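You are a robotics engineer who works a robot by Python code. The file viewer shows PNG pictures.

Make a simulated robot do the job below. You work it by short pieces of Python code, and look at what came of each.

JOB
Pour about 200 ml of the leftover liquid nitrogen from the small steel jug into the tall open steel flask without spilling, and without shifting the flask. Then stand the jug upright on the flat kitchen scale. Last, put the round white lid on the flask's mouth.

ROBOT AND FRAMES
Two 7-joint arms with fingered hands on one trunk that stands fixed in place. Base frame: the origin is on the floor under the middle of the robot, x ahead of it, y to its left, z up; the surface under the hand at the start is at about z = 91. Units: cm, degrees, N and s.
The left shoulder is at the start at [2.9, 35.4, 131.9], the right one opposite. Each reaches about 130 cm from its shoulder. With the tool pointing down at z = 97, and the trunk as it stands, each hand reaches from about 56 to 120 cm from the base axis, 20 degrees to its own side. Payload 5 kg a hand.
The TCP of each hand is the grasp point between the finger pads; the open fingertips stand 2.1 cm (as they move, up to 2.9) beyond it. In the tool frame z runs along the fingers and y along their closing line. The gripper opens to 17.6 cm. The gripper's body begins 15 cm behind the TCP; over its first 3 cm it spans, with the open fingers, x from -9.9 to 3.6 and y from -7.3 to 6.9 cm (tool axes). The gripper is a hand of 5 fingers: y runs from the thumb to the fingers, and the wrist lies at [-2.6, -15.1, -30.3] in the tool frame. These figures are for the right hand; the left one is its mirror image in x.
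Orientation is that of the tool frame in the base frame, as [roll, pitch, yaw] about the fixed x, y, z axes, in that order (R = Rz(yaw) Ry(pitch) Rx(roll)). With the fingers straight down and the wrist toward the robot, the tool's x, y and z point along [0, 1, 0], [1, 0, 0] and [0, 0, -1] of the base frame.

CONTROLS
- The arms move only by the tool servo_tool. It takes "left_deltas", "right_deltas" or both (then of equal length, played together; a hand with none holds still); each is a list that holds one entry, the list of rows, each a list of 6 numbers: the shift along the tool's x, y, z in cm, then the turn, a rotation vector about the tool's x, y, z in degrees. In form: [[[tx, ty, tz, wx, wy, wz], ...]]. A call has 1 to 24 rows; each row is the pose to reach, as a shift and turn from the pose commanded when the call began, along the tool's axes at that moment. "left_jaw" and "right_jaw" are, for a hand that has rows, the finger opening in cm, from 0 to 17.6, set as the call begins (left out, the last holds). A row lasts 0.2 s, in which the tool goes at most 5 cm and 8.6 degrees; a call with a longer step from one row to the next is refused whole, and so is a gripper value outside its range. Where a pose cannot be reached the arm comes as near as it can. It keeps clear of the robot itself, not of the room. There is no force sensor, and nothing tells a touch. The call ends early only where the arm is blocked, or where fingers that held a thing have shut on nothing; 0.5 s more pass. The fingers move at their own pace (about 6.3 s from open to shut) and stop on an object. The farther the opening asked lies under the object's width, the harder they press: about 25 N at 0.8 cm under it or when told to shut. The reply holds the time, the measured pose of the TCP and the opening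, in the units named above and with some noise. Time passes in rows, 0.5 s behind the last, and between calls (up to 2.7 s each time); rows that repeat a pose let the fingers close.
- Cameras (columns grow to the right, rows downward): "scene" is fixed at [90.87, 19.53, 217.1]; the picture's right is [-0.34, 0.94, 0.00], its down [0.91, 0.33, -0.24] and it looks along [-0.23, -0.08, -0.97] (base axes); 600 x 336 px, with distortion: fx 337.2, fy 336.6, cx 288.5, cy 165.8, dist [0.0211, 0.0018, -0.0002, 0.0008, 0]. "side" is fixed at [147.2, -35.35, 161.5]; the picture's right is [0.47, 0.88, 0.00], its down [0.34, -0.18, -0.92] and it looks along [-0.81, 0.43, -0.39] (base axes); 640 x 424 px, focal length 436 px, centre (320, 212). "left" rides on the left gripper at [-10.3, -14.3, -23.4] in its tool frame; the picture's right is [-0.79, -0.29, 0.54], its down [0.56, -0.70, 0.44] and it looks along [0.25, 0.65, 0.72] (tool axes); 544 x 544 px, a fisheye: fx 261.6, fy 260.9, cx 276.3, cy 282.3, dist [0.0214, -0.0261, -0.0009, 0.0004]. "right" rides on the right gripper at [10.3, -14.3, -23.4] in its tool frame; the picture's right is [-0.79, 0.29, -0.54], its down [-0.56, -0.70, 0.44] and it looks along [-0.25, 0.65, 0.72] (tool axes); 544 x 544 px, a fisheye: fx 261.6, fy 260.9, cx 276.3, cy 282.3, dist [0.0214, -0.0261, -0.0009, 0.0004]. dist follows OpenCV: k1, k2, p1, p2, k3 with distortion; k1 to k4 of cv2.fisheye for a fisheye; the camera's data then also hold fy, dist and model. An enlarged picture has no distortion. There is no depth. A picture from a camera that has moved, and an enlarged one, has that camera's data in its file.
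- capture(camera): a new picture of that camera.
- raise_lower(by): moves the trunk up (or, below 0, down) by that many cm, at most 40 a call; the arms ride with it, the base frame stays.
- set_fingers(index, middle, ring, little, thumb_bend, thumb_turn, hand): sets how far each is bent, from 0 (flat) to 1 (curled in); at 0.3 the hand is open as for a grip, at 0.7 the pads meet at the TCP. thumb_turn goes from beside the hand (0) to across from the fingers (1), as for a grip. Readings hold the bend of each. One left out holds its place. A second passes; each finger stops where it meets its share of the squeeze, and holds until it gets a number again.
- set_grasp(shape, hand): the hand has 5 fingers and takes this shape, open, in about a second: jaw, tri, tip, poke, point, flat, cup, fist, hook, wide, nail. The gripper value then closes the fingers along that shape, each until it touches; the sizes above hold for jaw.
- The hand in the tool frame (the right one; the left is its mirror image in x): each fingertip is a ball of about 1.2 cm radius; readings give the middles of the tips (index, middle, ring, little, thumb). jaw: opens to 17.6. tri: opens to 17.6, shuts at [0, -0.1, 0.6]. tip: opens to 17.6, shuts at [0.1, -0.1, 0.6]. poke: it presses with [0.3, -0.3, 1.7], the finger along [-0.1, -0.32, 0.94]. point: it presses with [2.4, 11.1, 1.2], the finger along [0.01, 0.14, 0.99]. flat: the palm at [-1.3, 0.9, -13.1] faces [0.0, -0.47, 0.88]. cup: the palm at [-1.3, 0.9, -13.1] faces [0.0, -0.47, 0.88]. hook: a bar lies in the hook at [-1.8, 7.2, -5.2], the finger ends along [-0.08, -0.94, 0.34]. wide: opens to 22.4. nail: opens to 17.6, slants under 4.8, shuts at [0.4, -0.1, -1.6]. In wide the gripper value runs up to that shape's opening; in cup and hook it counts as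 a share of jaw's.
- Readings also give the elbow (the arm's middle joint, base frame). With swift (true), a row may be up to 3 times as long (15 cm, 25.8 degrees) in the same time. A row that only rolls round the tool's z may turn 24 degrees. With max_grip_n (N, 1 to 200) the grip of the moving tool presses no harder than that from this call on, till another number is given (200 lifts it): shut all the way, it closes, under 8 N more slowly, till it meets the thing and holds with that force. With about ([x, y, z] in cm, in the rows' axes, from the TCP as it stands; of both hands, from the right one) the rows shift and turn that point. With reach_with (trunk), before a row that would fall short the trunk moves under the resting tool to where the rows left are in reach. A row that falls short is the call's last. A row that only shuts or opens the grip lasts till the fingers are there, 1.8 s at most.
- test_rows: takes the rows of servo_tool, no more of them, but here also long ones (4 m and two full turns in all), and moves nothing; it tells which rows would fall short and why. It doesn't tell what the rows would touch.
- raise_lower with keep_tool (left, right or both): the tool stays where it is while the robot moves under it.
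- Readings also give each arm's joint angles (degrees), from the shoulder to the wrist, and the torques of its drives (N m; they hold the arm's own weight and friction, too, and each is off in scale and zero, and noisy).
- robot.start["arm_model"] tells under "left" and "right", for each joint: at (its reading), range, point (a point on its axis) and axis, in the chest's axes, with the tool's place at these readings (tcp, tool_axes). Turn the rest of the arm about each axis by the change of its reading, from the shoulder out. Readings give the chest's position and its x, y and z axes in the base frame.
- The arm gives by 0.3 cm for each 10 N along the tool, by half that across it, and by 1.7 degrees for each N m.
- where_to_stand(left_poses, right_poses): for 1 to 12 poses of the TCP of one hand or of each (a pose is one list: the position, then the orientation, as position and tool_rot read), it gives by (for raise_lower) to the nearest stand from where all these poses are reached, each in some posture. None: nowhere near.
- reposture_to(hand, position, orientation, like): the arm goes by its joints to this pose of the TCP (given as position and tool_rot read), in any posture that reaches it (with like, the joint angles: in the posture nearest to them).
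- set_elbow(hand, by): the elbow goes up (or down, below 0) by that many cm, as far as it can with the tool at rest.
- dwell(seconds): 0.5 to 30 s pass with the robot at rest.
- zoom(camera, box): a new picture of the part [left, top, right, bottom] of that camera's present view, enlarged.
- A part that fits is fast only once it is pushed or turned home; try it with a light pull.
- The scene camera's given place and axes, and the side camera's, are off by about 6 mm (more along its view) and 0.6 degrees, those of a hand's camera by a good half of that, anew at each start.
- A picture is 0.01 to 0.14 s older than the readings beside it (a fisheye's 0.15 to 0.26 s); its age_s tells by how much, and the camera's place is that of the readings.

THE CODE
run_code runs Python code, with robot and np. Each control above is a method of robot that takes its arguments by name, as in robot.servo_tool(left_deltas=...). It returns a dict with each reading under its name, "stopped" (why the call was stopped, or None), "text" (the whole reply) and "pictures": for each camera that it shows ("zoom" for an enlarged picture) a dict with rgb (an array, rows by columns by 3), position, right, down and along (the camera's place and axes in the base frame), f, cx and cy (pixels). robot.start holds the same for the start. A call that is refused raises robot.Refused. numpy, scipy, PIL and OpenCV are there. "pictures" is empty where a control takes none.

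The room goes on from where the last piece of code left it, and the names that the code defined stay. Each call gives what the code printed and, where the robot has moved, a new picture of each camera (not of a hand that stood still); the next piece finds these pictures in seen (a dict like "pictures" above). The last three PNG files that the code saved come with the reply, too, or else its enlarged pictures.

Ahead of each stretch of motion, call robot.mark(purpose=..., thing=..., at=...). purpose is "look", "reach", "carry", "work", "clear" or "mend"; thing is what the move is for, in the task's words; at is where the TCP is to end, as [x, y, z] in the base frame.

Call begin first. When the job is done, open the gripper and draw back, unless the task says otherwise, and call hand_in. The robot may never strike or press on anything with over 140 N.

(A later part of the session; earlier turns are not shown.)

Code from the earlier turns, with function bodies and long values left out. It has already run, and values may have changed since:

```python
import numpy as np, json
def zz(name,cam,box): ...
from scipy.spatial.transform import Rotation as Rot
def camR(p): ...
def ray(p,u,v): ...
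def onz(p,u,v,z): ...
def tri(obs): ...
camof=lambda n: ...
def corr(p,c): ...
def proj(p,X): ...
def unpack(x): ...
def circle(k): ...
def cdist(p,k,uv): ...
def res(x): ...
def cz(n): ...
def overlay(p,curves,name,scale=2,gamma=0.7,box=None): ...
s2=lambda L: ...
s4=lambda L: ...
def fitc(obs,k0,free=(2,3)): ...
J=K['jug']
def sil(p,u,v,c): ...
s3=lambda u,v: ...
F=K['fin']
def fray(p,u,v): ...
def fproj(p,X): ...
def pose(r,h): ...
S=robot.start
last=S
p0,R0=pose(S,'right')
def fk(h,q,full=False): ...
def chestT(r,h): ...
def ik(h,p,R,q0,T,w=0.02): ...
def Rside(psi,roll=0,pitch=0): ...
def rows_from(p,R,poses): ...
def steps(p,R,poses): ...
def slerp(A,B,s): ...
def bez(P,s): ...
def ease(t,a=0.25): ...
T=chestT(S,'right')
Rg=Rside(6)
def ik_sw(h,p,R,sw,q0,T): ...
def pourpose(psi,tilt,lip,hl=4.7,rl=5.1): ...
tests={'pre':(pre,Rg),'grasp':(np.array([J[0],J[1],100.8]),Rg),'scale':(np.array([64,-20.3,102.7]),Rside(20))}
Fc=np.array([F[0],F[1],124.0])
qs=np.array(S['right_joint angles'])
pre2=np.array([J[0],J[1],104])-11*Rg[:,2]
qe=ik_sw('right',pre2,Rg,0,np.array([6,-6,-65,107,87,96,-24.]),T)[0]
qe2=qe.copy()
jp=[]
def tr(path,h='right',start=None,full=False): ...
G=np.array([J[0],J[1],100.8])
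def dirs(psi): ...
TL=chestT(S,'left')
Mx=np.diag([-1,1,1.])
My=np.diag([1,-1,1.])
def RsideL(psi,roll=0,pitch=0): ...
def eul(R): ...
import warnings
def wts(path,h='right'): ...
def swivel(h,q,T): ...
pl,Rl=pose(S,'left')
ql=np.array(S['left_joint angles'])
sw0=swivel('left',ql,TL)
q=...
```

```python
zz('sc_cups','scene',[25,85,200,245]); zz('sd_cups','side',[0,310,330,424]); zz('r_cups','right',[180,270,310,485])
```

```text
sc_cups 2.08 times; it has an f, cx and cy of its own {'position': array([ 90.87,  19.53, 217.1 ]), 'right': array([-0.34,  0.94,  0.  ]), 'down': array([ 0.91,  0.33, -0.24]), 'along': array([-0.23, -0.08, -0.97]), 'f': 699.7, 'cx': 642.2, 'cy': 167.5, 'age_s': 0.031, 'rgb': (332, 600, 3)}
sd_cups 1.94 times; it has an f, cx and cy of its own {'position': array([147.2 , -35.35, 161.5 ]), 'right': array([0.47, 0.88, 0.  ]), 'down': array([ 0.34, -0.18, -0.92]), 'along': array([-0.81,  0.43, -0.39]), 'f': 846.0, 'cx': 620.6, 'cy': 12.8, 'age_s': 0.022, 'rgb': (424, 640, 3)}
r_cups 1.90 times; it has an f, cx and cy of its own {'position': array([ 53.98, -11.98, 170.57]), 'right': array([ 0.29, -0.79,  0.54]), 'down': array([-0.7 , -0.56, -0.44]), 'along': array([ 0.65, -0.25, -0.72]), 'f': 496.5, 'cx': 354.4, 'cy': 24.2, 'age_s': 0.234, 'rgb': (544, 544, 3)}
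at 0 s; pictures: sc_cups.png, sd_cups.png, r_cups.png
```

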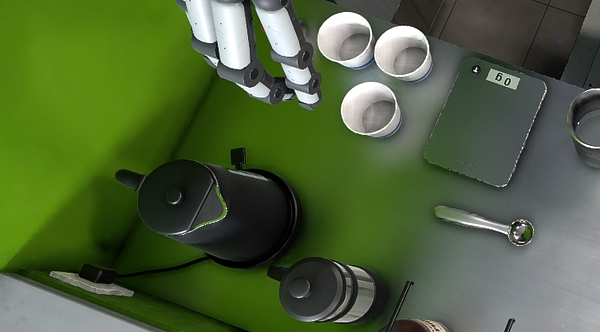

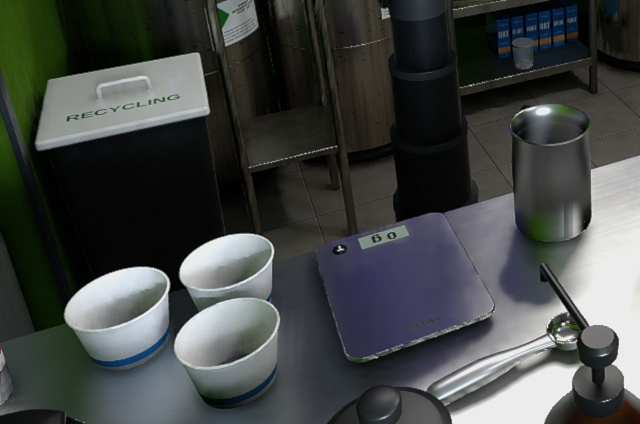

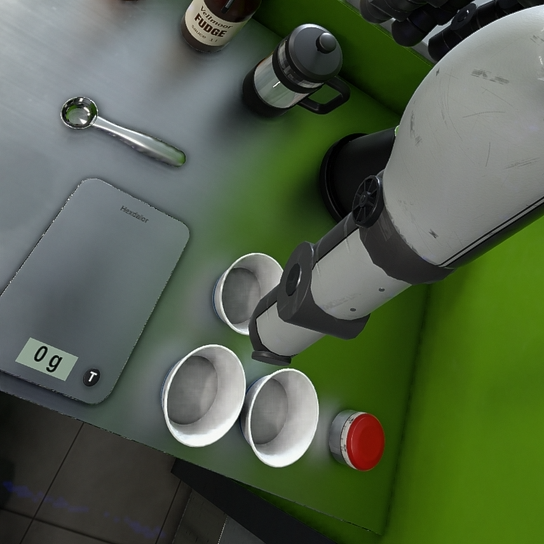

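```python
print('wall',[onz(cz('r_cups'),u,v,90.5) for u,v in [(385,535),(405,400),(430,290)]],[onz(cz('sc_cups'),u,v,90.5) for u,v in [(210,90),(130,230)]])
print('cup1',tri([(cz('sc_cups'),402,51),(cz('sd_cups'),226,262),(cz('r_cups'),204,396)]))
print('cup2',tri([(cz('sc_cups'),345,37),(cz('sd_cups'),117,299),(cz('r_cups'),282,417)]))
print('cup3',tri([(cz('sc_cups'),369,108),(cz('sd_cups'),227,334)]))
print('press knob',tri([(cz('sc_cups'),300,288),(cz('sd_cups'),380,402),(cz('r_cups'),326,42)]))
print('fudge pump',tri([(cz('sd_cups'),598,338),(cz('r_back'),483,390),(cz('sc_all'),76,234)]))
print('caramel pump',tri([(cz('sd_all'),398,346),(cz('r_back'),389,325),(cz('sc_all'),139,256)]))
print('caramel nozzle',tri([(cz('sd_all'),363,316),(cz('r_back'),346,372),(cz('sc_all'),153,217)]))
print('flask sil kettle', onz(cz('sc_cups'),250,215,91), onz(cz('sc_cups'),172,197,114))
print('wall floor', onz(cz('sd_all'),20,375,0), onz(cz('sd_all'),2,250,0))
zz('r_wall','right',[150,400,480,544]); zz('sc_wall','scene',[0,0,300,170]); zz('sd_wall','side',[0,80,300,424])
```

```text
wall [array([ 50.05, -74.02,  90.5 ]), array([ 65.82, -73.18,  90.5 ]), array([ 83.21, -74.23,  90.5 ])] [array([ 74.17, -72.83,  90.5 ]), array([103.11, -73.77,  90.5 ])]
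cup1 (array([ 56.28, -38.52,  97.02]), [0.12, 0.14, 0.11])
cup2 (array([ 57.35, -49.53,  97.1 ]), [0.07, 0.15, 0.1])
cup3 (array([ 68.48, -39.56,  97.05]), [0.04, 0.04])
press knob (array([100.06, -29.56, 112.78]), [0.1, 0.12, 0.12])
fudge pump (array([104.03, -14.26, 114.98]), [0.1, 0.09, 0.16])
caramel pump (array([103.89,   1.94, 114.58]), [0.12, 0.17, 0.22])
caramel nozzle (array([ 93.91,   1.73, 113.74]), [0.18, 0.27, 0.3])
flask sil kettle [ 93.34 -54.25  91.  ] [ 94.26 -53.   114.  ]
wall floor [-75.58 -88.87   0.  ] [-242.1  -113.12    0.  ]
r_wall 0.48 times; it has an f, cx and cy of its own {'position': array([ 53.98, -11.98, 170.57]), 'right': array([ 0.29, -0.79,  0.54]), 'down': array([-0.7 , -0.56, -0.44]), 'along': array([ 0.65, -0.25, -0.72]), 'f': 126.8, 'cx': 271.8, 'cy': 271.8, 'age_s': 0.234, 'rgb': (544, 544, 3)}
sc_wall 1.96 times; it has an f, cx and cy of its own {'position': array([ 90.87,  19.53, 217.1 ]), 'right': array([-0.34,  0.94,  0.  ]), 'down': array([ 0.91,  0.33, -0.24]), 'along': array([-0.23, -0.08, -0.97]), 'f': 661.0, 'cx': 567.4, 'cy': 323.6, 'age_s': 0.031, 'rgb': (332, 600, 3)}
sd_wall 1.23 times; it has an f, cx and cy of its own {'position': array([147.2 , -35.35, 161.5 ]), 'right': array([0.47, 0.88, 0.  ]), 'down': array([ 0.34, -0.18, -0.92]), 'along': array([-0.81,  0.43, -0.39]), 'f': 537.7, 'cx': 394.4, 'cy': 162.7, 'age_s': 0.022, 'rgb': (424, 640, 3)}
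at 0 s; pictures: r_wall.png, sc_wall.png, sd_wall.png
```

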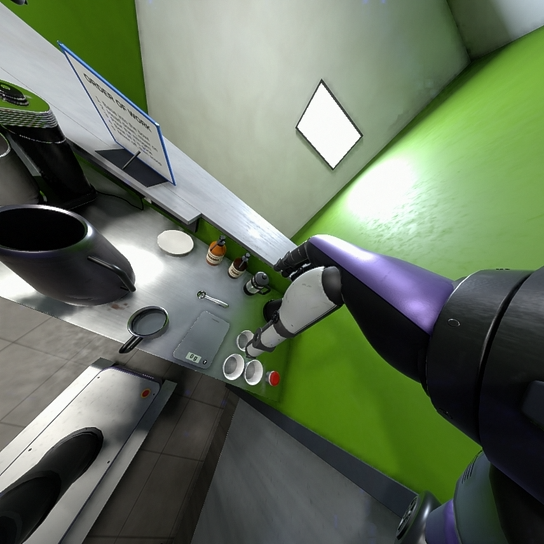

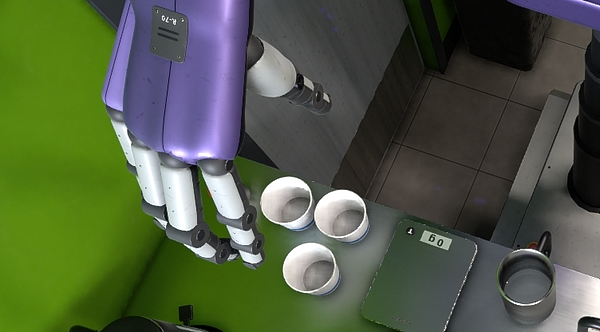

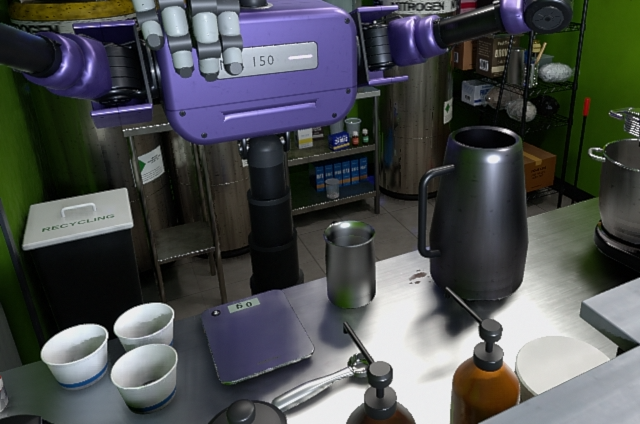

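```python
def ontool(p,u,v,P,R,ax,val):
    o,d=ray(p,u,v); o=R.T@(o-P); d=R.T@d; return o+d*(val-o[ax])/d[ax]
print('L index',[ontool(cz('sd_lhand'),u,v,pl,Rl,0,-1.2) for u,v in [(417,272),(413,215),(402,130),(378,0)]])
print('L thumb',[ontool(cz('sd_lhand'),u,v,pl,Rl,0,0) for u,v in [(173,242),(190,180),(216,84)]])
print('R knuckles',[ontool(cz('sd_rhand'),u,v,p0,R0,1,7) for u,v in [(392,88),(326,84),(256,82),(190,82)]])
PH=25; PSI=128; ZG=100.8
def jugpose(lip,delta,tilt,gam,hl=105.5-ZG,rl=5.1,zc=0.4):
    psi=delta+gam; R1=Rside(psi,0,PH); d=np.array([np.cos(np.radians(delta)),np.sin(np.radians(delta)),0])
    Rt=Rot.from_rotvec(np.cross([0,0,1],d)*np.radians(tilt)).as_matrix()
    off=zc*R1[:,2]+np.array([0,0,hl])+rl*d
    return np.array(lip)-Rt@off,Rt@R1
Rg=Rside(PSI,0,PH); G=np.array([J[0],J[1],ZG])-0.4*Rg[:,2]
def interp(a,b,n): return [(a[0]+(b[0]-a[0])*i/n,slerp(a[1],b[1],i/n)) for i in range(1,n+1)]
for sw in (125,140):
  qg,m,el,wr,e=ik_sw('right',G,Rg,sw,np.array([100,20,-130,100,-95,50,-60.]),T); print('grasp',sw,qg.round(0),round(m),el.round(0),wr.round(0),round(e,2))
  for delta,gam in [(50,60),(30,60),(20,75)]:
    d=np.array([np.cos(np.radians(delta)),np.sin(np.radians(delta)),0]); lip=Fc-2.5*d+[0,0,5]
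    keys=[('lift',(G+[0,0,12],Rg)),('near',jugpose(lip-6*d+[0,0,8],delta,20,gam)),('p60',jugpose(lip,delta,60,gam)),('p85',jugpose(lip,delta,85,gam)),('p100',jugpose(lip,delta,100,gam)),('near',jugpose(lip-6*d+[0,0,8],delta,20,gam)),('scale+',(np.array([64,-20.3,110]),Rside(50,0,PH))),('scale',(np.array([64,-20.3,102.7]),Rside(50,0,PH)))]
    q=qg; a=(G,Rg); print(' ',delta,gam)
    for n,b in keys:
        for p,R in interp(a,b,6): q,e,el,wr=ik('right',p,R,q,T)
        a=b; print('    ',n,q.round(0),round(e,2),el.round(0),wr.round(0))
```

```text
L index [array([-1.2 ,  9.7 ,  1.07]), array([-1.2 ,  8.88, -1.76]), array([-1.2 ,  7.34, -5.94]), array([ -1.2 ,   4.54, -12.27])]
L thumb [array([  0. , -10.1,   0.9]), array([ 0.  , -9.16, -2.84]), array([ 0.  , -7.82, -8.32])]
R knuckles [array([  1.28,   7.  , -13.64]), array([ -2.23,   7.  , -13.87]), array([ -5.78,   7.  , -13.98]), array([ -8.99,   7.  , -13.99])]
grasp 125 [ 108.   35. -136.  107. -139.  -28.  -65.] 11 [ 46. -62. 140.] [ 65. -31. 111.] 0.0
  50 60
     lift [ 122.   35. -139.  111. -139.  -29.  -56.] 0.0 [ 43. -62. 150.] [ 65. -31. 123.]
     near [ 162.    4. -144.  112. -125.  -24.  -10.] 0.02 [ 25. -37. 177.] [ 55. -10. 154.]
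     p60 [ 150.  -16. -147.   71. -164.  -70.   46.] 0.44 [ 33. -20. 170.] [ 69.   8. 160.]
     p85 [ 143.  -23. -147.   53. -164.  -98.   62.] 9.52 [ 36. -14. 164.] [ 72.  15. 162.]
     p100 [ 137.  -23. -147.   46. -164. -113.   70.] 14.9 [ 39. -14. 161.] [ 76.  15. 161.]
     near [ 154.   14. -133.  112. -163.  -16.   22.] 0.03 [ 31. -45. 174.] [ 55. -10. 154.]
     scale+ [   8.   18.   -6.  144. -164.   74.  -94.] 6.42 [ 13. -51.  85.] [ 40. -37. 120.]
     scale [  -6.  -23.    9.  144. -164.   69. -140.] 2.63 [  1. -16.  86.] [ 35. -34. 111.]
  30 60
     lift [ 122.   35. -139.  111. -139.  -29.  -56.] 0.0 [ 43. -62. 150.] [ 65. -31. 123.]
     near [ 145.   18. -110.  122.  -99.   31.  -28.] 0.02 [ 36. -47. 169.] [ 42.  -4. 154.]
     p60 [125.   5. -98.  83. -50.  70. -70.] 0.01 [ 47. -36. 158.] [ 62.   7. 160.]
     p85 [120. -10. -97.  48. -37. 102. -76.] 0.02 [ 48. -23. 153.] [ 74.  15. 162.]
     p100 [ 124.  -23. -130.   30.   -2.  115.  -86.] 3.08 [ 44. -13. 153.] [ 79.  17. 159.]
     near [ 170.    2. -134.  122.  -19.   -1.  -93.] 0.03 [ 19. -35. 180.] [ 42.  -4. 154.]
     scale+ [ 122.   45. -147.  144.   -5.  -73. -161.] 5.25 [ 39. -69. 147.] [ 39. -33. 118.]
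     scale [ 110.   44. -147.  144.  -14.  -81. -161.] 1.97 [ 41. -69. 140.] [ 36. -33. 112.]
  20 75
     lift [ 122.   35. -139.  111. -139.  -29.  -56.] 0.0 [ 43. -62. 150.] [ 65. -31. 123.]
     near [ 140.   18. -109.  122. -103.   27.  -26.] 0.02 [ 39. -48. 167.] [ 43.  -4. 152.]
     p60 [118.  11. -94.  89. -51.  61. -67.] 0.01 [ 50. -41. 153.] [ 63.   3. 155.]
     p85 [114.   1. -92.  65. -35.  85. -68.] 0.01 [ 52. -32. 149.] [ 74.   7. 157.]
     p100 [110.  -7. -92.  46. -28. 101. -66.] 0.01 [ 52. -25. 146.] [ 81.  10. 155.]
     near [ 126.   21.  -95.  122. -105.   41.  -33.] 0.06 [ 45. -50. 158.] [ 43.  -4. 152.]
     scale+ [   7.   17.   -5.  144. -164.   75.  -96.] 6.4 [ 12. -49.  84.] [ 40. -37. 119.]
     scale [  -6.  -23.    9.  144. -164.   69. -140.] 2.63 [  1. -16.  86.] [ 35. -34. 111.]
grasp 140 [ 116.   26. -150.  107. -118.  -37.  -80.] -3 [ 48. -55. 147.] [ 65. -31. 111.] 0.0
  50 60
     lift [ 127.   29. -147.  111. -126.  -35.  -65.] 0.0 [ 44. -58. 154.] [ 65. -31. 123.]
     near [ 164.    1. -147.  112. -119.  -28.  -14.] 0.03 [ 24. -35. 178.] [ 55. -10. 154.]
     p60 [ 150.  -16. -147.   71. -164.  -70.   46.] 0.44 [ 33. -20. 170.] [ 69.   8. 160.]
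     p85 [ 143.  -23. -147.   53. -164.  -98.   62.] 9.52 [ 36. -14. 164.] [ 72.  15. 162.]
     p100 [ 137.  -23. -147.   46. -164. -113.   70.] 14.9 [ 39. -14. 161.] [ 76.  15. 161.]
     near [ 154.   14. -133.  112. -163.  -16.   22.] 0.03 [ 31. -45. 174.] [ 55. -10. 154.]
     scale+ [   8.   18.   -6.  144. -164.   74.  -94.] 6.42 [ 13. -51.  85.] [ 40. -37. 120.]
     scale [  -6.  -23.    9.  144. -164.   69. -140.] 2.63 [  1. -16.  86.] [ 35. -34. 111.]
  30 60
     lift [ 127.   29. -147.  111. -126.  -35.  -65.] 0.0 [ 44. -58. 154.] [ 65. -31. 123.]
     near [ 139.   20. -105.  122. -100.   37.  -30.] 0.01 [ 39. -49. 166.] [ 42.  -4. 154.]
     p60 [123.   6. -95.  83. -53.  72. -69.] 0.01 [ 48. -37. 157.] [ 62.   7. 160.]
     p85 [119. -10. -95.  48. -40. 103. -75.] 0.02 [ 49. -23. 153.] [ 74.  15. 162.]
     p100 [ 124.  -23. -130.   30.   -2.  115.  -86.] 3.08 [ 44. -13. 153.] [ 79.  17. 159.]
     near [ 170.    2. -134.  122.  -19.   -1.  -93.] 0.03 [ 19. -35. 180.] [ 42.  -4. 154.]
     scale+ [ 122.   45. -147.  144.   -5.  -73. -161.] 5.25 [ 39. -69. 147.] [ 39. -33. 118.]
     scale [ 110.   44. -147.  144.  -14.  -81. -161.] 1.97 [ 41. -69. 140.] [ 36. -33. 112.]
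  20 75
     lift [ 127.   29. -147.  111. -126.  -35.  -65.] 0.0 [ 44. -58. 154.] [ 65. -31. 123.]
     near [ 135.   20. -104.  122. -104.   32.  -29.] 0.01 [ 41. -49. 163.] [ 43.  -4. 152.]
     p60 [116.  11. -92.  89. -54.  62. -66.] 0.01 [ 50. -41. 151.] [ 63.   3. 155.]
     p85 [112.   1. -89.  65. -38.  86. -67.] 0.01 [ 52. -32. 148.] [ 74.   7. 157.]
     p100 [109.  -7. -89.  46. -31. 101. -65.] 0.01 [ 52. -25. 146.] [ 81.  10. 155.]
     near [ 123.   21.  -92.  122. -105.   44.  -34.] 0.05 [ 46. -50. 155.] [ 43.  -4. 152.]
     scale+ [   7.   17.   -5.  144. -164.   75.  -96.] 6.4 [ 12. -49.  84.] [ 40. -37. 119.]
     scale [  -6.  -23.    9.  144. -164.   69. -140.] 2.63 [  1. -16.  86.] [ 35. -34. 111.]
at 0 s; pictures: none, as the robot has not moved
```

```python
import time
Gc=np.array([J[0],J[1],101.0]); t0=time.time()
for h in ('right','left'):
  for ph in (0,15,30):
    out=[]
    for psi in (5,15,25,35,45):
        R=Rside(psi,0,ph) if h=='right' else RsideL(-psi,0,ph)
        out.append((psi,wts([(Gc,R)],h)[4:],wts([(Gc+[0,0,10],R)],h)[4:]))
    print(h,ph,out,round(time.time()-t0))
zz('sd_chest','side',[60,20,380,240]); zz('sc_chest','scene',[220,0,480,130])
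```

```text
right 0 [(5, '-20.0', '30.0'), (15, '-10.0', '0.0'), (25, '-10.0', '0.0'), (35, '-10.0', '0.0'), (45, '0.0', '0.0')] 1
right 15 [(5, '-30.0', '20.0'), (15, '0.0', '0.0'), (25, '0.0', '0.0'), (35, '0.0', '0.0'), (45, '0.0', '0.0')] 3
right 30 [(5, '0.0', '0.0'), (15, '0.0', '0.0'), (25, '0.0', '0.0'), (35, '0.0', '0.0'), (45, '0.0', '0.0')] 4
left 0 [(5, '0.0', '0.0'), (15, '0.0', '0.0'), (25, '0.0', '0.0'), (35, '0.0', '0.0'), (45, '0.0', '0.0')] 5
left 15 [(5, '0.0', '0.0'), (15, '0.0', '0.0'), (25, '0.0', '0.0'), (35, '0.0', '0.0'), (45, '0.0', '0.0')] 6
left 30 [(5, '0.0', '-10.0'), (15, '0.0', '-10.0'), (25, '0.0', '0.0'), (35, '0.0', '0.0'), (45, '0.0', '0.0')] 8
sd_chest 1.93 times; it has an f, cx and cy of its own {'position': array([147.2 , -35.35, 161.5 ]), 'right': array([0.47, 0.88, 0.  ]), 'down': array([ 0.34, -0.18, -0.92]), 'along': array([-0.81,  0.43, -0.39]), 'f': 840.7, 'cx': 512.7, 'cy': 370.0, 'age_s': 0.022, 'rgb': (424, 640, 3)}
sc_chest 2.32 times; it has an f, cx and cy of its own {'position': array([ 90.87,  19.53, 217.1 ]), 'right': array([-0.34,  0.94,  0.  ]), 'down': array([ 0.91,  0.33, -0.24]), 'along': array([-0.23, -0.08, -0.97]), 'f': 783.3, 'cx': 159.0, 'cy': 397.6, 'age_s': 0.031, 'rgb': (332, 600, 3)}
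at 0 s; pictures: scene, side, sd_chest.png, sc_chest.png
```

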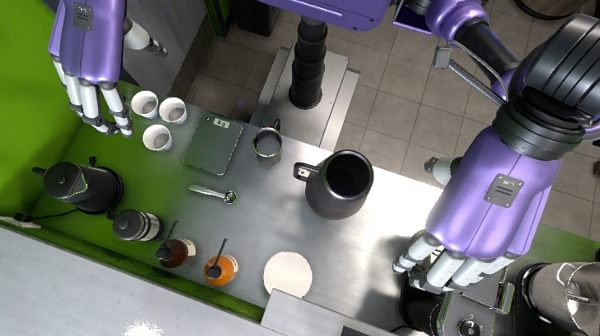

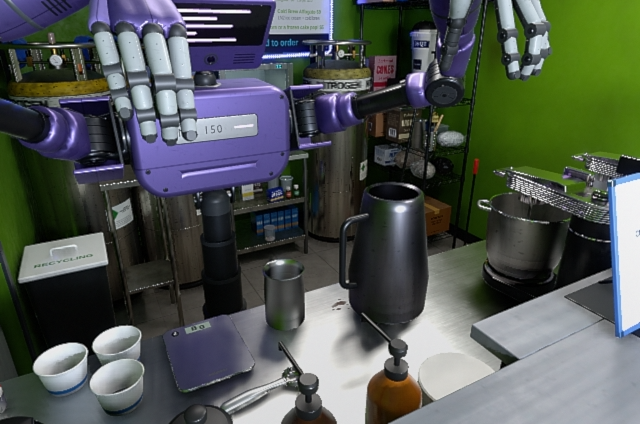

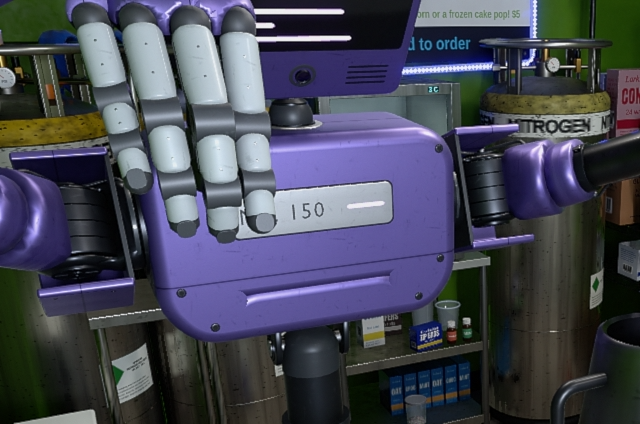

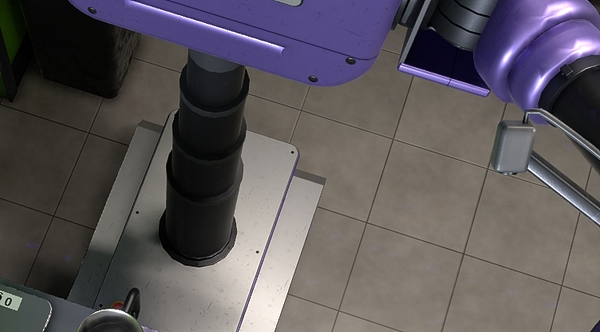

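```python
print('chest screws',tri([(cz('sd_chest'),440,258),(cz('sc_chest'),351,61)]),tri([(cz('sd_chest'),419,302),(cz('sc_chest'),313,79)]),tri([(cz('sd_chest'),214,327),(cz('sc_chest'),129,14)]))
for up in (0,10,20):
  for ph in (0,8,15,20):
    out=[]
    for psi in (10,15,20):
        R=Rside(psi,0,ph)
        out.append((psi,[wts([(Gc+np.array(o)-[0,0,up],R)])[4:] for o in ([0,0,0],[0,0,10],[-5,-1,6])]))
    print(up,ph,out)
```

```text
chest screws (array([ 13.21,  21.63, 121.79]), [0.01, 0.01]) (array([ 12.05,  17.45, 114.01]), [0.24, 0.24]) (array([  8.06, -15.39, 112.68]), [2.17, 2.17])
0 0 [(10, ['-10.0', '0.0', '-10.0']), (15, ['-10.0', '0.0', '-10.0']), (20, ['-10.0', '0.0', '-10.0'])]
0 8 [(10, ['0.0', '0.0', '0.0']), (15, ['0.0', '0.0', '-10.0']), (20, ['-10.0', '0.0', '0.0'])]
0 15 [(10, ['0.0', '10.0', '0.0']), (15, ['0.0', '0.0', '0.0']), (20, ['0.0', '0.0', '0.0'])]
0 20 [(10, ['0.0', '0.0', '0.0']), (15, ['0.0', '0.0', '0.0']), (20, ['0.0', '0.0', '0.0'])]
10 0 [(10, ['10.0', '-10.0', '10.0']), (15, ['10.0', '-10.0', '10.0']), (20, ['0.0', '-10.0', '10.0'])]
10 8 [(10, ['-10.0', '0.0', '-20.0']), (15, ['-20.0', '0.0', '-20.0']), (20, ['-20.0', '-10.0', '-20.0'])]
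10 15 [(10, ['-10.0', '0.0', '-10.0']), (15, ['-10.0', '0.0', '-10.0']), (20, ['-10.0', '0.0', '-10.0'])]
10 20 [(10, ['0.0', '0.0', '-10.0']), (15, ['0.0', '0.0', '-10.0']), (20, ['0.0', '0.0', '0.0'])]
20 0 [(10, ['0.0', '10.0', '0.0']), (15, ['0.0', '10.0', '0.0']), (20, ['0.0', '0.0', '0.0'])]
20 8 [(10, ['-30.0', '-10.0', '10.0']), (15, ['10.0', '-20.0', '10.0']), (20, ['10.0', '-20.0', '10.0'])]
20 15 [(10, ['10.0', '-10.0', '-20.0']), (15, ['-20.0', '-10.0', '-20.0']), (20, ['-20.0', '-10.0', '-20.0'])]
20 20 [(10, ['0.0', '0.0', '-20.0']), (15, ['0.0', '0.0', '-20.0']), (20, ['0.0', '0.0', '-20.0'])]
at 0 s; pictures: scene, side
```

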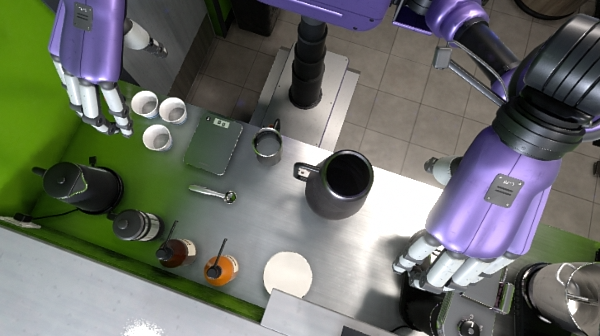

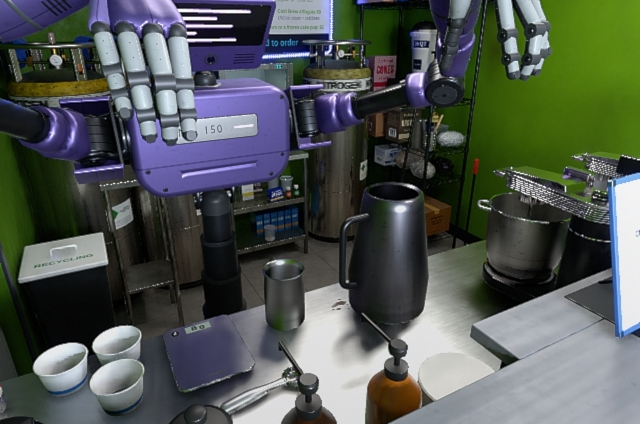

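```python
# hand model as spheres (right hand, tool frame): x,y,z,r
def handmodel(op=17.6,h='right'):
    a=(17.6-op)/17.6; S_=[]
    def cap(A,B,r,n=4):
        for t in np.linspace(0,1,n): S_.append(list(np.array(A)*(1-t)+np.array(B)*t)+[r])
    bump=3.2*a*(1-a)
    for x,xk,dz in [(1.1,1.5,0),(-1.9,-2,0),(-4.8,-5.5,-0.6),(-7.5,-8.5,-3.7)]:
        tip=[x,10-8.8*a,0.65+dz+bump]; dip=[x,10.2-6.8*a,-2+dz+bump+1.0*a]; pip=[(x+xk)/2,(9.3 if x>0 else 11)-4.2*a,-6+dz*.7+1.8*a]; mcp=[xk,6.3,-12.5]
        cap(tip,dip,1.3,3);cap(dip,pip,1.6,3);cap(pip,mcp,1.8,4);cap(mcp,[xk*0.7-0.8,-8,-20],2.6,7)
    tip=[0,-10.2+8.8*a,0.45+bump]; ip=[0,-9.8+6.3*a,-3+bump+.5*a]; mcp=[0,-8.3+3*a,-8.2+.5*a]
    cap(tip,ip,1.3,3);cap(ip,mcp,1.7,4);cap(mcp,[0,-5.5,-16],2.3,4)
    cap([-2.6,-9.5,-23],[-2.6,-15.1,-30.3],6.5,3); S_.append([10.3,-14.3,-23.4,3.0])
    S_=np.array(S_)
    if h=='left': S_[:,0]*=-1
    return S_
def dcyl(X,c,r,top):
    dr=np.hypot(X[:,0]-c[0],X[:,1]-c[1])-r; dz=X[:,2]-top
    return np.where((dr>0)&(dz>0),np.hypot(dr,dz),np.maximum(dr,dz))
def dbox(X,lo,hi):
    d=np.maximum(np.array(lo)-X,X-np.array(hi)); return np.linalg.norm(np.maximum(d,0),axis=1)+np.minimum(d.max(1),0)
def dseg(X,A,B,r):
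    A=np.array(A,float);B=np.array(B,float); t=np.clip((X-A)@(B-A)/((B-A)@(B-A)),0,1); return np.linalg.norm(X-A-t[:,None]*(B-A),axis=1)-r
OBS={'counter':lambda X:dbox(X,[50,-75,0],[115,150,90.7]),'wall':lambda X:X[:,1]+72,
'flask':lambda X:dcyl(X,F,np.interp(X[:,2],[100,123],[10.7,7.5]),124.0),
'fhandle':lambda X:np.minimum(dseg(X,[66,14.3,99],[66,14.3,118],1.2),dseg(X,[66,14.5,118.3],[65.4,22,118.3],1.2)),
'cups':lambda X:np.min([dcyl(X,c,5.5,97.2) for c in [(56.3,-38.5),(57.35,-49.5),(68.5,-39.6)]]+[dcyl(X,(57,-61),4,102)],0),
'scale':lambda X:dbox(X,[51.5,-29,0],[73.7,-11.8,92.4]),
'bottles':lambda X:np.min([dcyl(X,c,5.2,116) for c in [(103.9,1.9),(104,-14.3),(100,-29.6)]]+[dcyl(X,(94,-53.5),10,116),dseg(X,[93.9,1.7,113.7],[104,1.9,114],0.6),dseg(X,[94,-14.3,114],[104,-14.3,114],0.6)],0),
'ledge':lambda X:np.minimum(dbox(X,[102.3,19.6,108.5],[130,150,112]),dbox(X,[111,-75,0],[150,150,112])),
'chest':lambda X:np.minimum(dbox(X,[-10,-24,110],[14,24,165]),dcyl(X,(2,0),8,120)),
}
JUG={'jug':lambda X:dcyl(X,J,5.25,105.6),'jhandle':lambda X:np.min([dseg(X,[48.8,1.77,95],[48.8,1.77,101.8],0.8),dseg(X,[49.3,1.75,102.4],[54,1.6,102.4],0.8),dseg(X,[49.3,1.75,94.5],[54,1.6,94.5],0.8)],0)}
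def clear(p,R,HM,obs,extra=None):
    X=p+HM[:,:3]@R.T; r=HM[:,3]
    if extra is not None: X=np.r_[X,extra[:,:3]]; r=np.r_[r,extra[:,3]]
    return {k:float((f(X)-r).min()) for k,f in obs.items()}
def armsph(Pj): return np.array([list(Pj[3])+[7.0]]+[list(Pj[3]+(Pj[5]-Pj[3])*t)+[5.5] for t in (.2,.4,.6,.8)])
HM=handmodel()
def jpath(h,qa,qb,T,HM,obs,n=30):
    out={}; TP=[]; RR=[]
    for s_ in np.linspace(0,1,n+1):
        pt,Rt,Pj=fk(h,qa+(qb-qa)*s_,True); p=T[1]@pt+T[0]; R=T[1]@Rt; TP.append(p); RR.append(R)
        for k,v in clear(p,R,HM,obs,armsph(Pj@T[1].T+T[0])).items(): out[k]=min(out.get(k,99),round(v,1))
    TP=np.array(TP); d,a=steps(TP[0],RR[0],list(zip(TP,RR)))
    return dict(dev=round(float(dseg(TP,TP[0],TP[-1],0).max()),1),sink=round(float(min(TP[0,2],TP[-1,2])-TP[:,2].min()),1),len=round(d.sum()),rot=round(a.sum())),out
resl=[]
for up in (0,10):
  Tu=(T[0]+[0,0,up],T[1])
  for pos in ([58,-2,120],[60,-10,122],[62,-5,130]):
    for psi in (20,35,50):
      for sw in (10,30):
        q,m,el,wr,e=ik_sw('right',np.array(pos,float),Rside(psi,0,5),sw,np.array([10,10,-55,120,100,70,-30.]),Tu)
        a,b=jpath('right',qs,q,Tu,HM,{**OBS,**JUG})
        print(up,pos,psi,sw,q.round(0),round(m),a,{k:v for k,v in b.items() if v<7})
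```

```text
0 [58, -2, 120] 20 10 [ 16.  -6. -65. 135. 104.  97. -58.] 9 {'dev': 42.7, 'sink': 0.0, 'len': 133, 'rot': 295} {'counter': 4.1, 'wall': 2.9, 'cups': 0.8, 'chest': -2.2}
0 [58, -2, 120] 20 30 [ 33.   0. -74. 135. 112. 115. -52.] 0 {'dev': 42.3, 'sink': 0.0, 'len': 130, 'rot': 287} {'counter': 4.1, 'wall': 2.9, 'cups': 0.8, 'chest': -0.3}
0 [58, -2, 120] 35 10 [ 13.   1. -59. 145. 122.  86. -62.] -1 {'dev': 44.4, 'sink': 0.0, 'len': 143, 'rot': 312} {'counter': 4.7, 'wall': 2.9, 'cups': 2.5, 'chest': -2.7}
0 [58, -2, 120] 35 30 [ 30.   9. -69. 145. 127. 102. -51.] -1 {'dev': 44.5, 'sink': 0.0, 'len': 141, 'rot': 304} {'counter': 5.0, 'wall': 2.9, 'cups': 2.9, 'chest': -2.0}
0 [58, -2, 120] 50 10 [  9.   7. -46. 150. 147.  73. -69.] -6 {'dev': 45.6, 'sink': 0.0, 'len': 156, 'rot': 333} {'counter': 5.5, 'wall': 2.9, 'cups': 3.1, 'chest': -2.1}
0 [58, -2, 120] 50 30 [ 24.  19. -57. 150. 147.  84. -52.] -6 {'dev': 45.8, 'sink': 0.0, 'len': 153, 'rot': 326} {'counter': 6.9, 'wall': 2.9, 'cups': 4.8, 'chest': -2.0}
0 [60, -10, 122] 20 10 [ 16.  -2. -57. 143. 111.  94. -63.] 1 {'dev': 45.2, 'sink': 0.0, 'len': 137, 'rot': 295} {'counter': 4.4, 'wall': 2.9, 'cups': 1.6, 'chest': -3.3}
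0 [60, -10, 122] 20 30 [ 32.   7. -66. 143. 117. 112. -55.] 1 {'dev': 44.6, 'sink': 0.0, 'len': 134, 'rot': 287} {'counter': 4.6, 'wall': 2.9, 'cups': 2.4, 'chest': -1.6}
0 [60, -10, 122] 35 10 [ 12.   5. -47. 151. 133.  83. -68.] -7 {'dev': 46.8, 'sink': 0.0, 'len': 149, 'rot': 314} {'counter': 5.1, 'wall': 2.9, 'cups': 3.0, 'chest': -3.6}
0 [60, -10, 122] 35 30 [ 27.  16. -57. 151. 136.  97. -54.] -7 {'dev': 46.5, 'sink': 0.0, 'len': 146, 'rot': 307} {'counter': 6.3, 'wall': 2.9, 'cups': 4.0, 'chest': -2.8}
0 [60, -10, 122] 50 10 [  7.   8. -30. 155. 164.  72. -77.] -11 {'dev': 47.8, 'sink': 0.0, 'len': 164, 'rot': 335} {'counter': 5.8, 'wall': 2.9, 'cups': 3.4, 'chest': -2.7}
0 [60, -10, 122] 50 30 [ 19.  24. -40. 155. 160.  78. -57.] -11 {'dev': 47.4, 'sink': 0.0, 'len': 159, 'rot': 330} {'wall': 2.9, 'cups': 5.0, 'chest': -2.0}
0 [62, -5, 130] 20 10 [ 24. -14. -55. 138. 111.  97. -72.] 6 {'dev': 46.4, 'sink': 0.0, 'len': 137, 'rot': 291} {'counter': 4.2, 'wall': 2.9, 'cups': 1.3, 'scale': 4.5, 'chest': -3.9}
0 [62, -5, 130] 20 30 [ 40.  -4. -62. 138. 119. 115. -64.] 0 {'dev': 45.6, 'sink': 0.0, 'len': 134, 'rot': 283} {'counter': 4.1, 'wall': 2.9, 'cups': 1.0, 'scale': 4.7, 'chest': -1.6}
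0 [62, -5, 130] 35 10 [ 23.  -8. -48. 147. 133.  93. -76.] -3 {'dev': 48.2, 'sink': 0.0, 'len': 148, 'rot': 306} {'counter': 4.1, 'wall': 2.9, 'cups': 0.6, 'scale': 5.9, 'chest': -4.6}
0 [62, -5, 130] 35 30 [ 38.   4. -55. 147. 139. 106. -62.] -3 {'dev': 47.9, 'sink': 0.0, 'len': 147, 'rot': 299} {'counter': 4.2, 'wall': 2.9, 'cups': 1.0, 'chest': -3.1}
0 [62, -5, 130] 50 10 [ 23.  -2. -35. 151. 161.  87. -80.] -7 {'dev': 49.5, 'sink': 0.0, 'len': 163, 'rot': 324} {'counter': 4.3, 'wall': 2.9, 'cups': 1.1, 'chest': -4.4}
0 [62, -5, 130] 50 30 [ 35.  13. -43. 151. 163.  93. -61.] -7 {'dev': 49.6, 'sink': 0.0, 'len': 161, 'rot': 319} {'counter': 5.4, 'wall': 2.9, 'cups': 3.1, 'chest': -3.5}
10 [58, -2, 120] 20 10 [ 12.   2. -67. 130. 104.  94. -44.] 14 {'dev': 40.9, 'sink': 0.0, 'len': 131, 'rot': 301} {'wall': 2.9, 'chest': 0.7}
10 [58, -2, 120] 20 30 [ 28.   7. -79. 130. 112. 112. -38.] 3 {'dev': 40.5, 'sink': 0.0, 'len': 130, 'rot': 293} {'wall': 2.9, 'chest': 1.9}
10 [58, -2, 120] 35 10 [  7.  10. -61. 139. 118.  78. -47.] 5 {'dev': 42.0, 'sink': 0.0, 'len': 140, 'rot': 321} {'wall': 2.9, 'chest': -0.7}
10 [58, -2, 120] 35 30 [ 24.  18. -73. 139. 122.  95. -37.] 5 {'dev': 41.9, 'sink': 0.0, 'len': 138, 'rot': 312} {'wall': 2.9, 'chest': 0.7}
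10 [58, -2, 120] 50 10 [ -0.  15. -46. 144. 140.  59. -57.] 0 {'dev': 42.3, 'sink': 0.0, 'len': 151, 'rot': 344} {'wall': 2.9, 'chest': -0.0}
10 [58, -2, 120] 50 30 [ 16.  26. -60. 144. 137.  72. -41.] 0 {'dev': 42.1, 'sink': 0.0, 'len': 146, 'rot': 336} {'wall': 2.9, 'chest': 1.8}
10 [60, -10, 122] 20 10 [  9.   7. -59. 138. 109.  89. -48.] 6 {'dev': 43.2, 'sink': 0.0, 'len': 136, 'rot': 303} {'wall': 2.9, 'chest': -0.2}
10 [60, -10, 122] 20 30 [ 25.  15. -71. 138. 116. 106. -40.] 6 {'dev': 42.6, 'sink': 0.0, 'len': 134, 'rot': 295} {'wall': 2.9, 'chest': 0.6}
10 [60, -10, 122] 35 10 [  2.  14. -48. 146. 127.  71. -52.] -2 {'dev': 43.9, 'sink': 0.0, 'len': 145, 'rot': 324} {'wall': 2.9, 'chest': -0.3}
10 [60, -10, 122] 35 30 [ 18.  25. -61. 146. 129.  87. -40.] -2 {'dev': 43.7, 'sink': 0.0, 'len': 142, 'rot': 317} {'wall': 2.9, 'chest': 0.3}
10 [60, -10, 122] 50 10 [ -6.  15. -30. 149. 157.  53. -69.] -5 {'dev': 44.3, 'sink': 0.0, 'len': 161, 'rot': 349} {'wall': 2.9, 'chest': 1.8}
10 [60, -10, 122] 50 30 [  6.  30. -42. 149. 149.  62. -48.] -5 {'dev': 43.3, 'sink': 0.0, 'len': 152, 'rot': 342} {'wall': 2.9, 'chest': 2.3}
10 [62, -5, 130] 20 10 [ 17.  -4. -59. 136. 110.  93. -58.] 8 {'dev': 44.9, 'sink': 0.0, 'len': 137, 'rot': 297} {'wall': 2.9, 'chest': -1.6}
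10 [62, -5, 130] 20 30 [ 33.   4. -68. 136. 117. 111. -51.] 4 {'dev': 44.1, 'sink': 0.0, 'len': 135, 'rot': 289} {'wall': 2.9, 'chest': -0.1}
10 [62, -5, 130] 35 10 [ 13.   3. -51. 144. 129.  82. -63.] 0 {'dev': 46.2, 'sink': 0.0, 'len': 148, 'rot': 315} {'wall': 2.9, 'chest': -2.0}
10 [62, -5, 130] 35 30 [ 28.  13. -61. 144. 133.  96. -50.] 0 {'dev': 45.9, 'sink': 0.0, 'len': 146, 'rot': 308} {'wall': 2.9, 'chest': -1.3}
10 [62, -5, 130] 50 10 [  9.   7. -37. 149. 156.  70. -72.] -5 {'dev': 46.9, 'sink': 0.0, 'len': 162, 'rot': 336} {'wall': 2.9, 'chest': -1.2}
10 [62, -5, 130] 50 30 [ 22.  21. -47. 149. 154.  78. -54.] -5 {'dev': 46.5, 'sink': 0.0, 'len': 157, 'rot': 330} {'wall': 2.9, 'chest': -0.8}
at 0 s; pictures: none, as the robot has not moved
```

```python
HL=handmodel(17.6,'left'); HLc=handmodel(10.4,'left')
def hd(a): return np.array([np.cos(np.radians(a)),np.sin(np.radians(a)),0])
def jugposeL(lip,delta,tilt,gam,ph,hl=4.7,rl=5.1,zc=0.4):
    R1=RsideL(delta+gam,0,ph); d=hd(delta)
    Rt=Rot.from_rotvec(np.cross([0,0,1],d)*np.radians(tilt)).as_matrix()
    return np.array(lip)-Rt@(zc*R1[:,2]+np.array([0,0,hl])+rl*d),Rt@R1
def route(psi,ph,delta=-65,gam=70,psis=-40):
    Rg=RsideL(psi,0,ph); G=np.array([J[0],J[1],100.8])-0.4*Rg[:,2]; lip=Fc-2.5*hd(delta)+[0,0,5]
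    pre=G-7*hd(psi)+[0,0,4]
    ap=[(bez([pl+[0,0,up],[80,15,150+up*.5],[50,2,125],pre],i/8),slerp(Rl,Rg,min(1,i/7))) for i in range(1,9)]
    near=jugposeL(lip+[0,0,9],delta,15,gam,ph)
    return ap+[(G,Rg),(G+[1,0,15],RsideL(psi-5,0,ph)),(G+[2,8,36],RsideL(psi-5,0,ph)),near,jugposeL(lip,delta,60,gam,ph),jugposeL(lip,delta,85,gam,ph),jugposeL(lip,delta,98,gam,ph),near,(G+[2,0,36],RsideL(-25,0,ph)),(np.array([64,-20.3,112]),RsideL(psis,0,ph)),(np.array([64,-20.3,102.7]),RsideL(psis,0,ph))]
for up in (0,15,25):
  for psi,ph in ((-8,0),(-15,12),(-22,22)):
    rt=route(psi,ph)
    print(up,psi,ph,tr([(p-[0,0,up],R) for p,R in rt],'left'))
up=20
Tu=(TL[0]+[0,0,up],TL[1]); q=ql; a=(pl+[0,0,up],Rl)
for b in route(-15,12):
    for p,R in interp(a,b,4): q,e,el,wr=ik('left',p,R,q,Tu)
    a=b; print(p.round(0),q.round(0),round(e,2),el.round(0),wr.round(0),round(swivel('left',q,Tu)))
```

```text
0 -8 0 left hand would fall short: row 5, 6, 7, 8, 9, 10, 11, 12, 13, 14, 15, 16, 17, 18, 19 (row 5: joint 4, 6, 7 at its end (1 is at the shoulder); short by 5.8 cm and 10.0 degrees; another posture of the arm reaches the last pose; with reach_with the robot looks for a place from which the rows are in reach)
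0 -15 12 left hand would fall short: row 5, 6, 7, 8, 9, 10, 11, 12, 13, 14, 15, 16, 17, 18, 19 (row 5: joint 4, 6, 7 at its end (1 is at the shoulder); short by 2.6 cm and 4.0 degrees; another posture of the arm reaches the last pose; with reach_with the robot looks for a place from which the rows are in reach)
0 -22 22 left hand would fall short: row 6, 7, 8, 9, 10, 11, 12, 13, 14, 16, 17, 18, 19 (row 6: joint 4, 6, 7 at its end (1 is at the shoulder); short by 8.6 cm and 13.0 degrees; another posture of the arm reaches the last pose; with reach_with the robot looks for a place from which the rows are in reach)
15 -8 0 left hand would fall short: row 5, 6, 7, 8, 9, 10, 11, 12, 13, 14, 15, 16, 17, 18, 19 (row 5: joint 4, 6 at its end (1 is at the shoulder); short by 11.4 cm and 17.0 degrees; another posture of the arm reaches the last pose; with reach_with the robot looks for a place from which the rows are in reach)
15 -15 12 left hand would fall short: row 5, 6, 7, 8, 9, 10, 11, 12, 13, 14, 15, 16, 17, 18, 19 (row 5: joint 4, 6 at its end (1 is at the shoulder); short by 6.5 cm and 9.0 degrees; another posture of the arm reaches the last pose; with reach_with the robot looks for a place from which the rows are in reach)
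15 -22 22 left hand would fall short: row 5, 6, 7, 8, 9, 10, 11, 12, 13, 14, 15, 16, 17, 18, 19 (row 5: joint 4, 6 at its end (1 is at the shoulder); short by 2.6 cm and 3.0 degrees; another posture of the arm reaches the last pose; with reach_with the robot looks for a place from which the rows are in reach)
25 -8 0 left hand would fall short: row 4, 5, 6, 7, 8, 9, 10, 11, 12, 13, 14, 15, 16, 17, 18, 19 (row 4: joint 4, 6 at its end (1 is at the shoulder); short by 2.9 cm and 4.0 degrees; another posture of the arm reaches the last pose; with reach_with the robot looks for a place from which the rows are in reach)
25 -15 12 left hand would fall short: row 5, 6, 7, 8, 9, 10, 11, 12, 13, 14, 15, 16, 17, 18 (row 5: joint 4, 6, 7 at its end (1 is at the shoulder); short by 7.1 cm and 9.0 degrees; another posture of the arm reaches the last pose; with reach_with the robot looks for a place from which the rows are in reach)
25 -22 22 left hand would fall short: row 5, 6, 7, 8, 9, 10, 11, 12, 13, 14, 15, 16, 17, 18 (row 5: joint 4, 6, 7 at its end (1 is at the shoulder); short by 2.1 cm and 2.0 degrees; another posture of the arm reaches the last pose; with reach_with the robot looks for a place from which the rows are in reach)
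[ 76.  32. 168.] [ 102.   39.  -45.   99.   66. -112.   58.] 0.01 [ 45.  65. 161.] [ 57.  37. 195.] 56
[ 74.  24. 160.] [  93.   39.  -45.  117.   58. -110.   83.] 0.01 [ 46.  65. 154.] [ 50.  30. 184.] 61
[ 70.  17. 151.] [  84.   35.  -50.  134.   43. -114.  107.] 0.01 [ 47.  62. 147.] [ 43.  23. 171.] 66
[ 65.  12. 142.] [  97.   33.  -84.  144.   35. -115.  148.] 0.43 [ 49.  60. 155.] [ 35.  15. 157.] 90
[ 60.   8. 132.] [  95.   29. -105.  144.   18. -115.  172.] 7.83 [ 50.  56. 152.] [ 34.  14. 144.] 97
[ 55.   5. 122.] [  23.   12.  -77.  135.  -62. -113.  128.] 0.01 [ 23.  42. 105.] [ 22.   3. 129.] 26
[ 52.   3. 113.] [  16.   10.  -82.  120.  -72. -113.  154.] 0.01 [ 17.  41. 103.] [ 19.  -3. 117.] 19
[ 52.   3. 105.] [  14.   12.  -83.  112.  -72. -110.  164.] 0.0 [ 14.  42. 103.] [ 19.  -3. 109.] 17
[ 58.   2. 101.] [  17.   10.  -80.  103.  -66. -104.  169.] 0.0 [ 17.  40. 103.] [ 25.  -5. 105.] 22
[ 59.   2. 116.] [  22.   11.  -78.  121.  -64. -107.  152.] 0.01 [ 22.  41. 105.] [ 26.  -2. 120.] 26
[ 60.  10. 137.] [  31.    7.  -66.  141.  -59. -115.  124.] 0.01 [ 30.  39. 108.] [ 27.   6. 141.] 30
[ 61.  37. 135.] [  22.   22.  -48.  144.  -67. -115.  113.] 1.18 [ 22.  52. 108.] [ 34.  18. 137.] 32
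[ 61.  38. 131.] [  23.   33.  -59.  141.  -75. -112.   81.] 0.01 [ 22.  60. 111.] [ 33.  19. 130.] 43
[ 62.  36. 134.] [  29.   34.  -63.  141.  -76. -108.   57.] 0.01 [ 25.  61. 113.] [ 33.  18. 130.] 47
[ 62.  35. 135.] [  31.   34.  -65.  141.  -75. -106.   45.] 0.0 [ 27.  61. 114.] [ 33.  18. 130.] 49
[ 61.  37. 135.] [  20.   21.  -46.  144.  -68. -113.  112.] 1.18 [ 21.  51. 107.] [ 34.  18. 137.] 30
[ 60.   2. 137.] [  24.   -2.  -64.  136.  -62. -104.  120.] 0.01 [ 24.  31. 106.] [ 27.   1. 141.] 19
[ 64. -20. 112.] [ 21.  -1. -73. 103. -59. -80. 152.] 0.01 [ 21.  31. 105.] [ 31. -12. 116.] 20
[ 64. -20. 103.] [ 19.   0. -75.  94. -62. -76. 163.] 0.0 [ 20.  32. 104.] [ 31. -12. 106.] 21
at 0 s; pictures: scene, side
```

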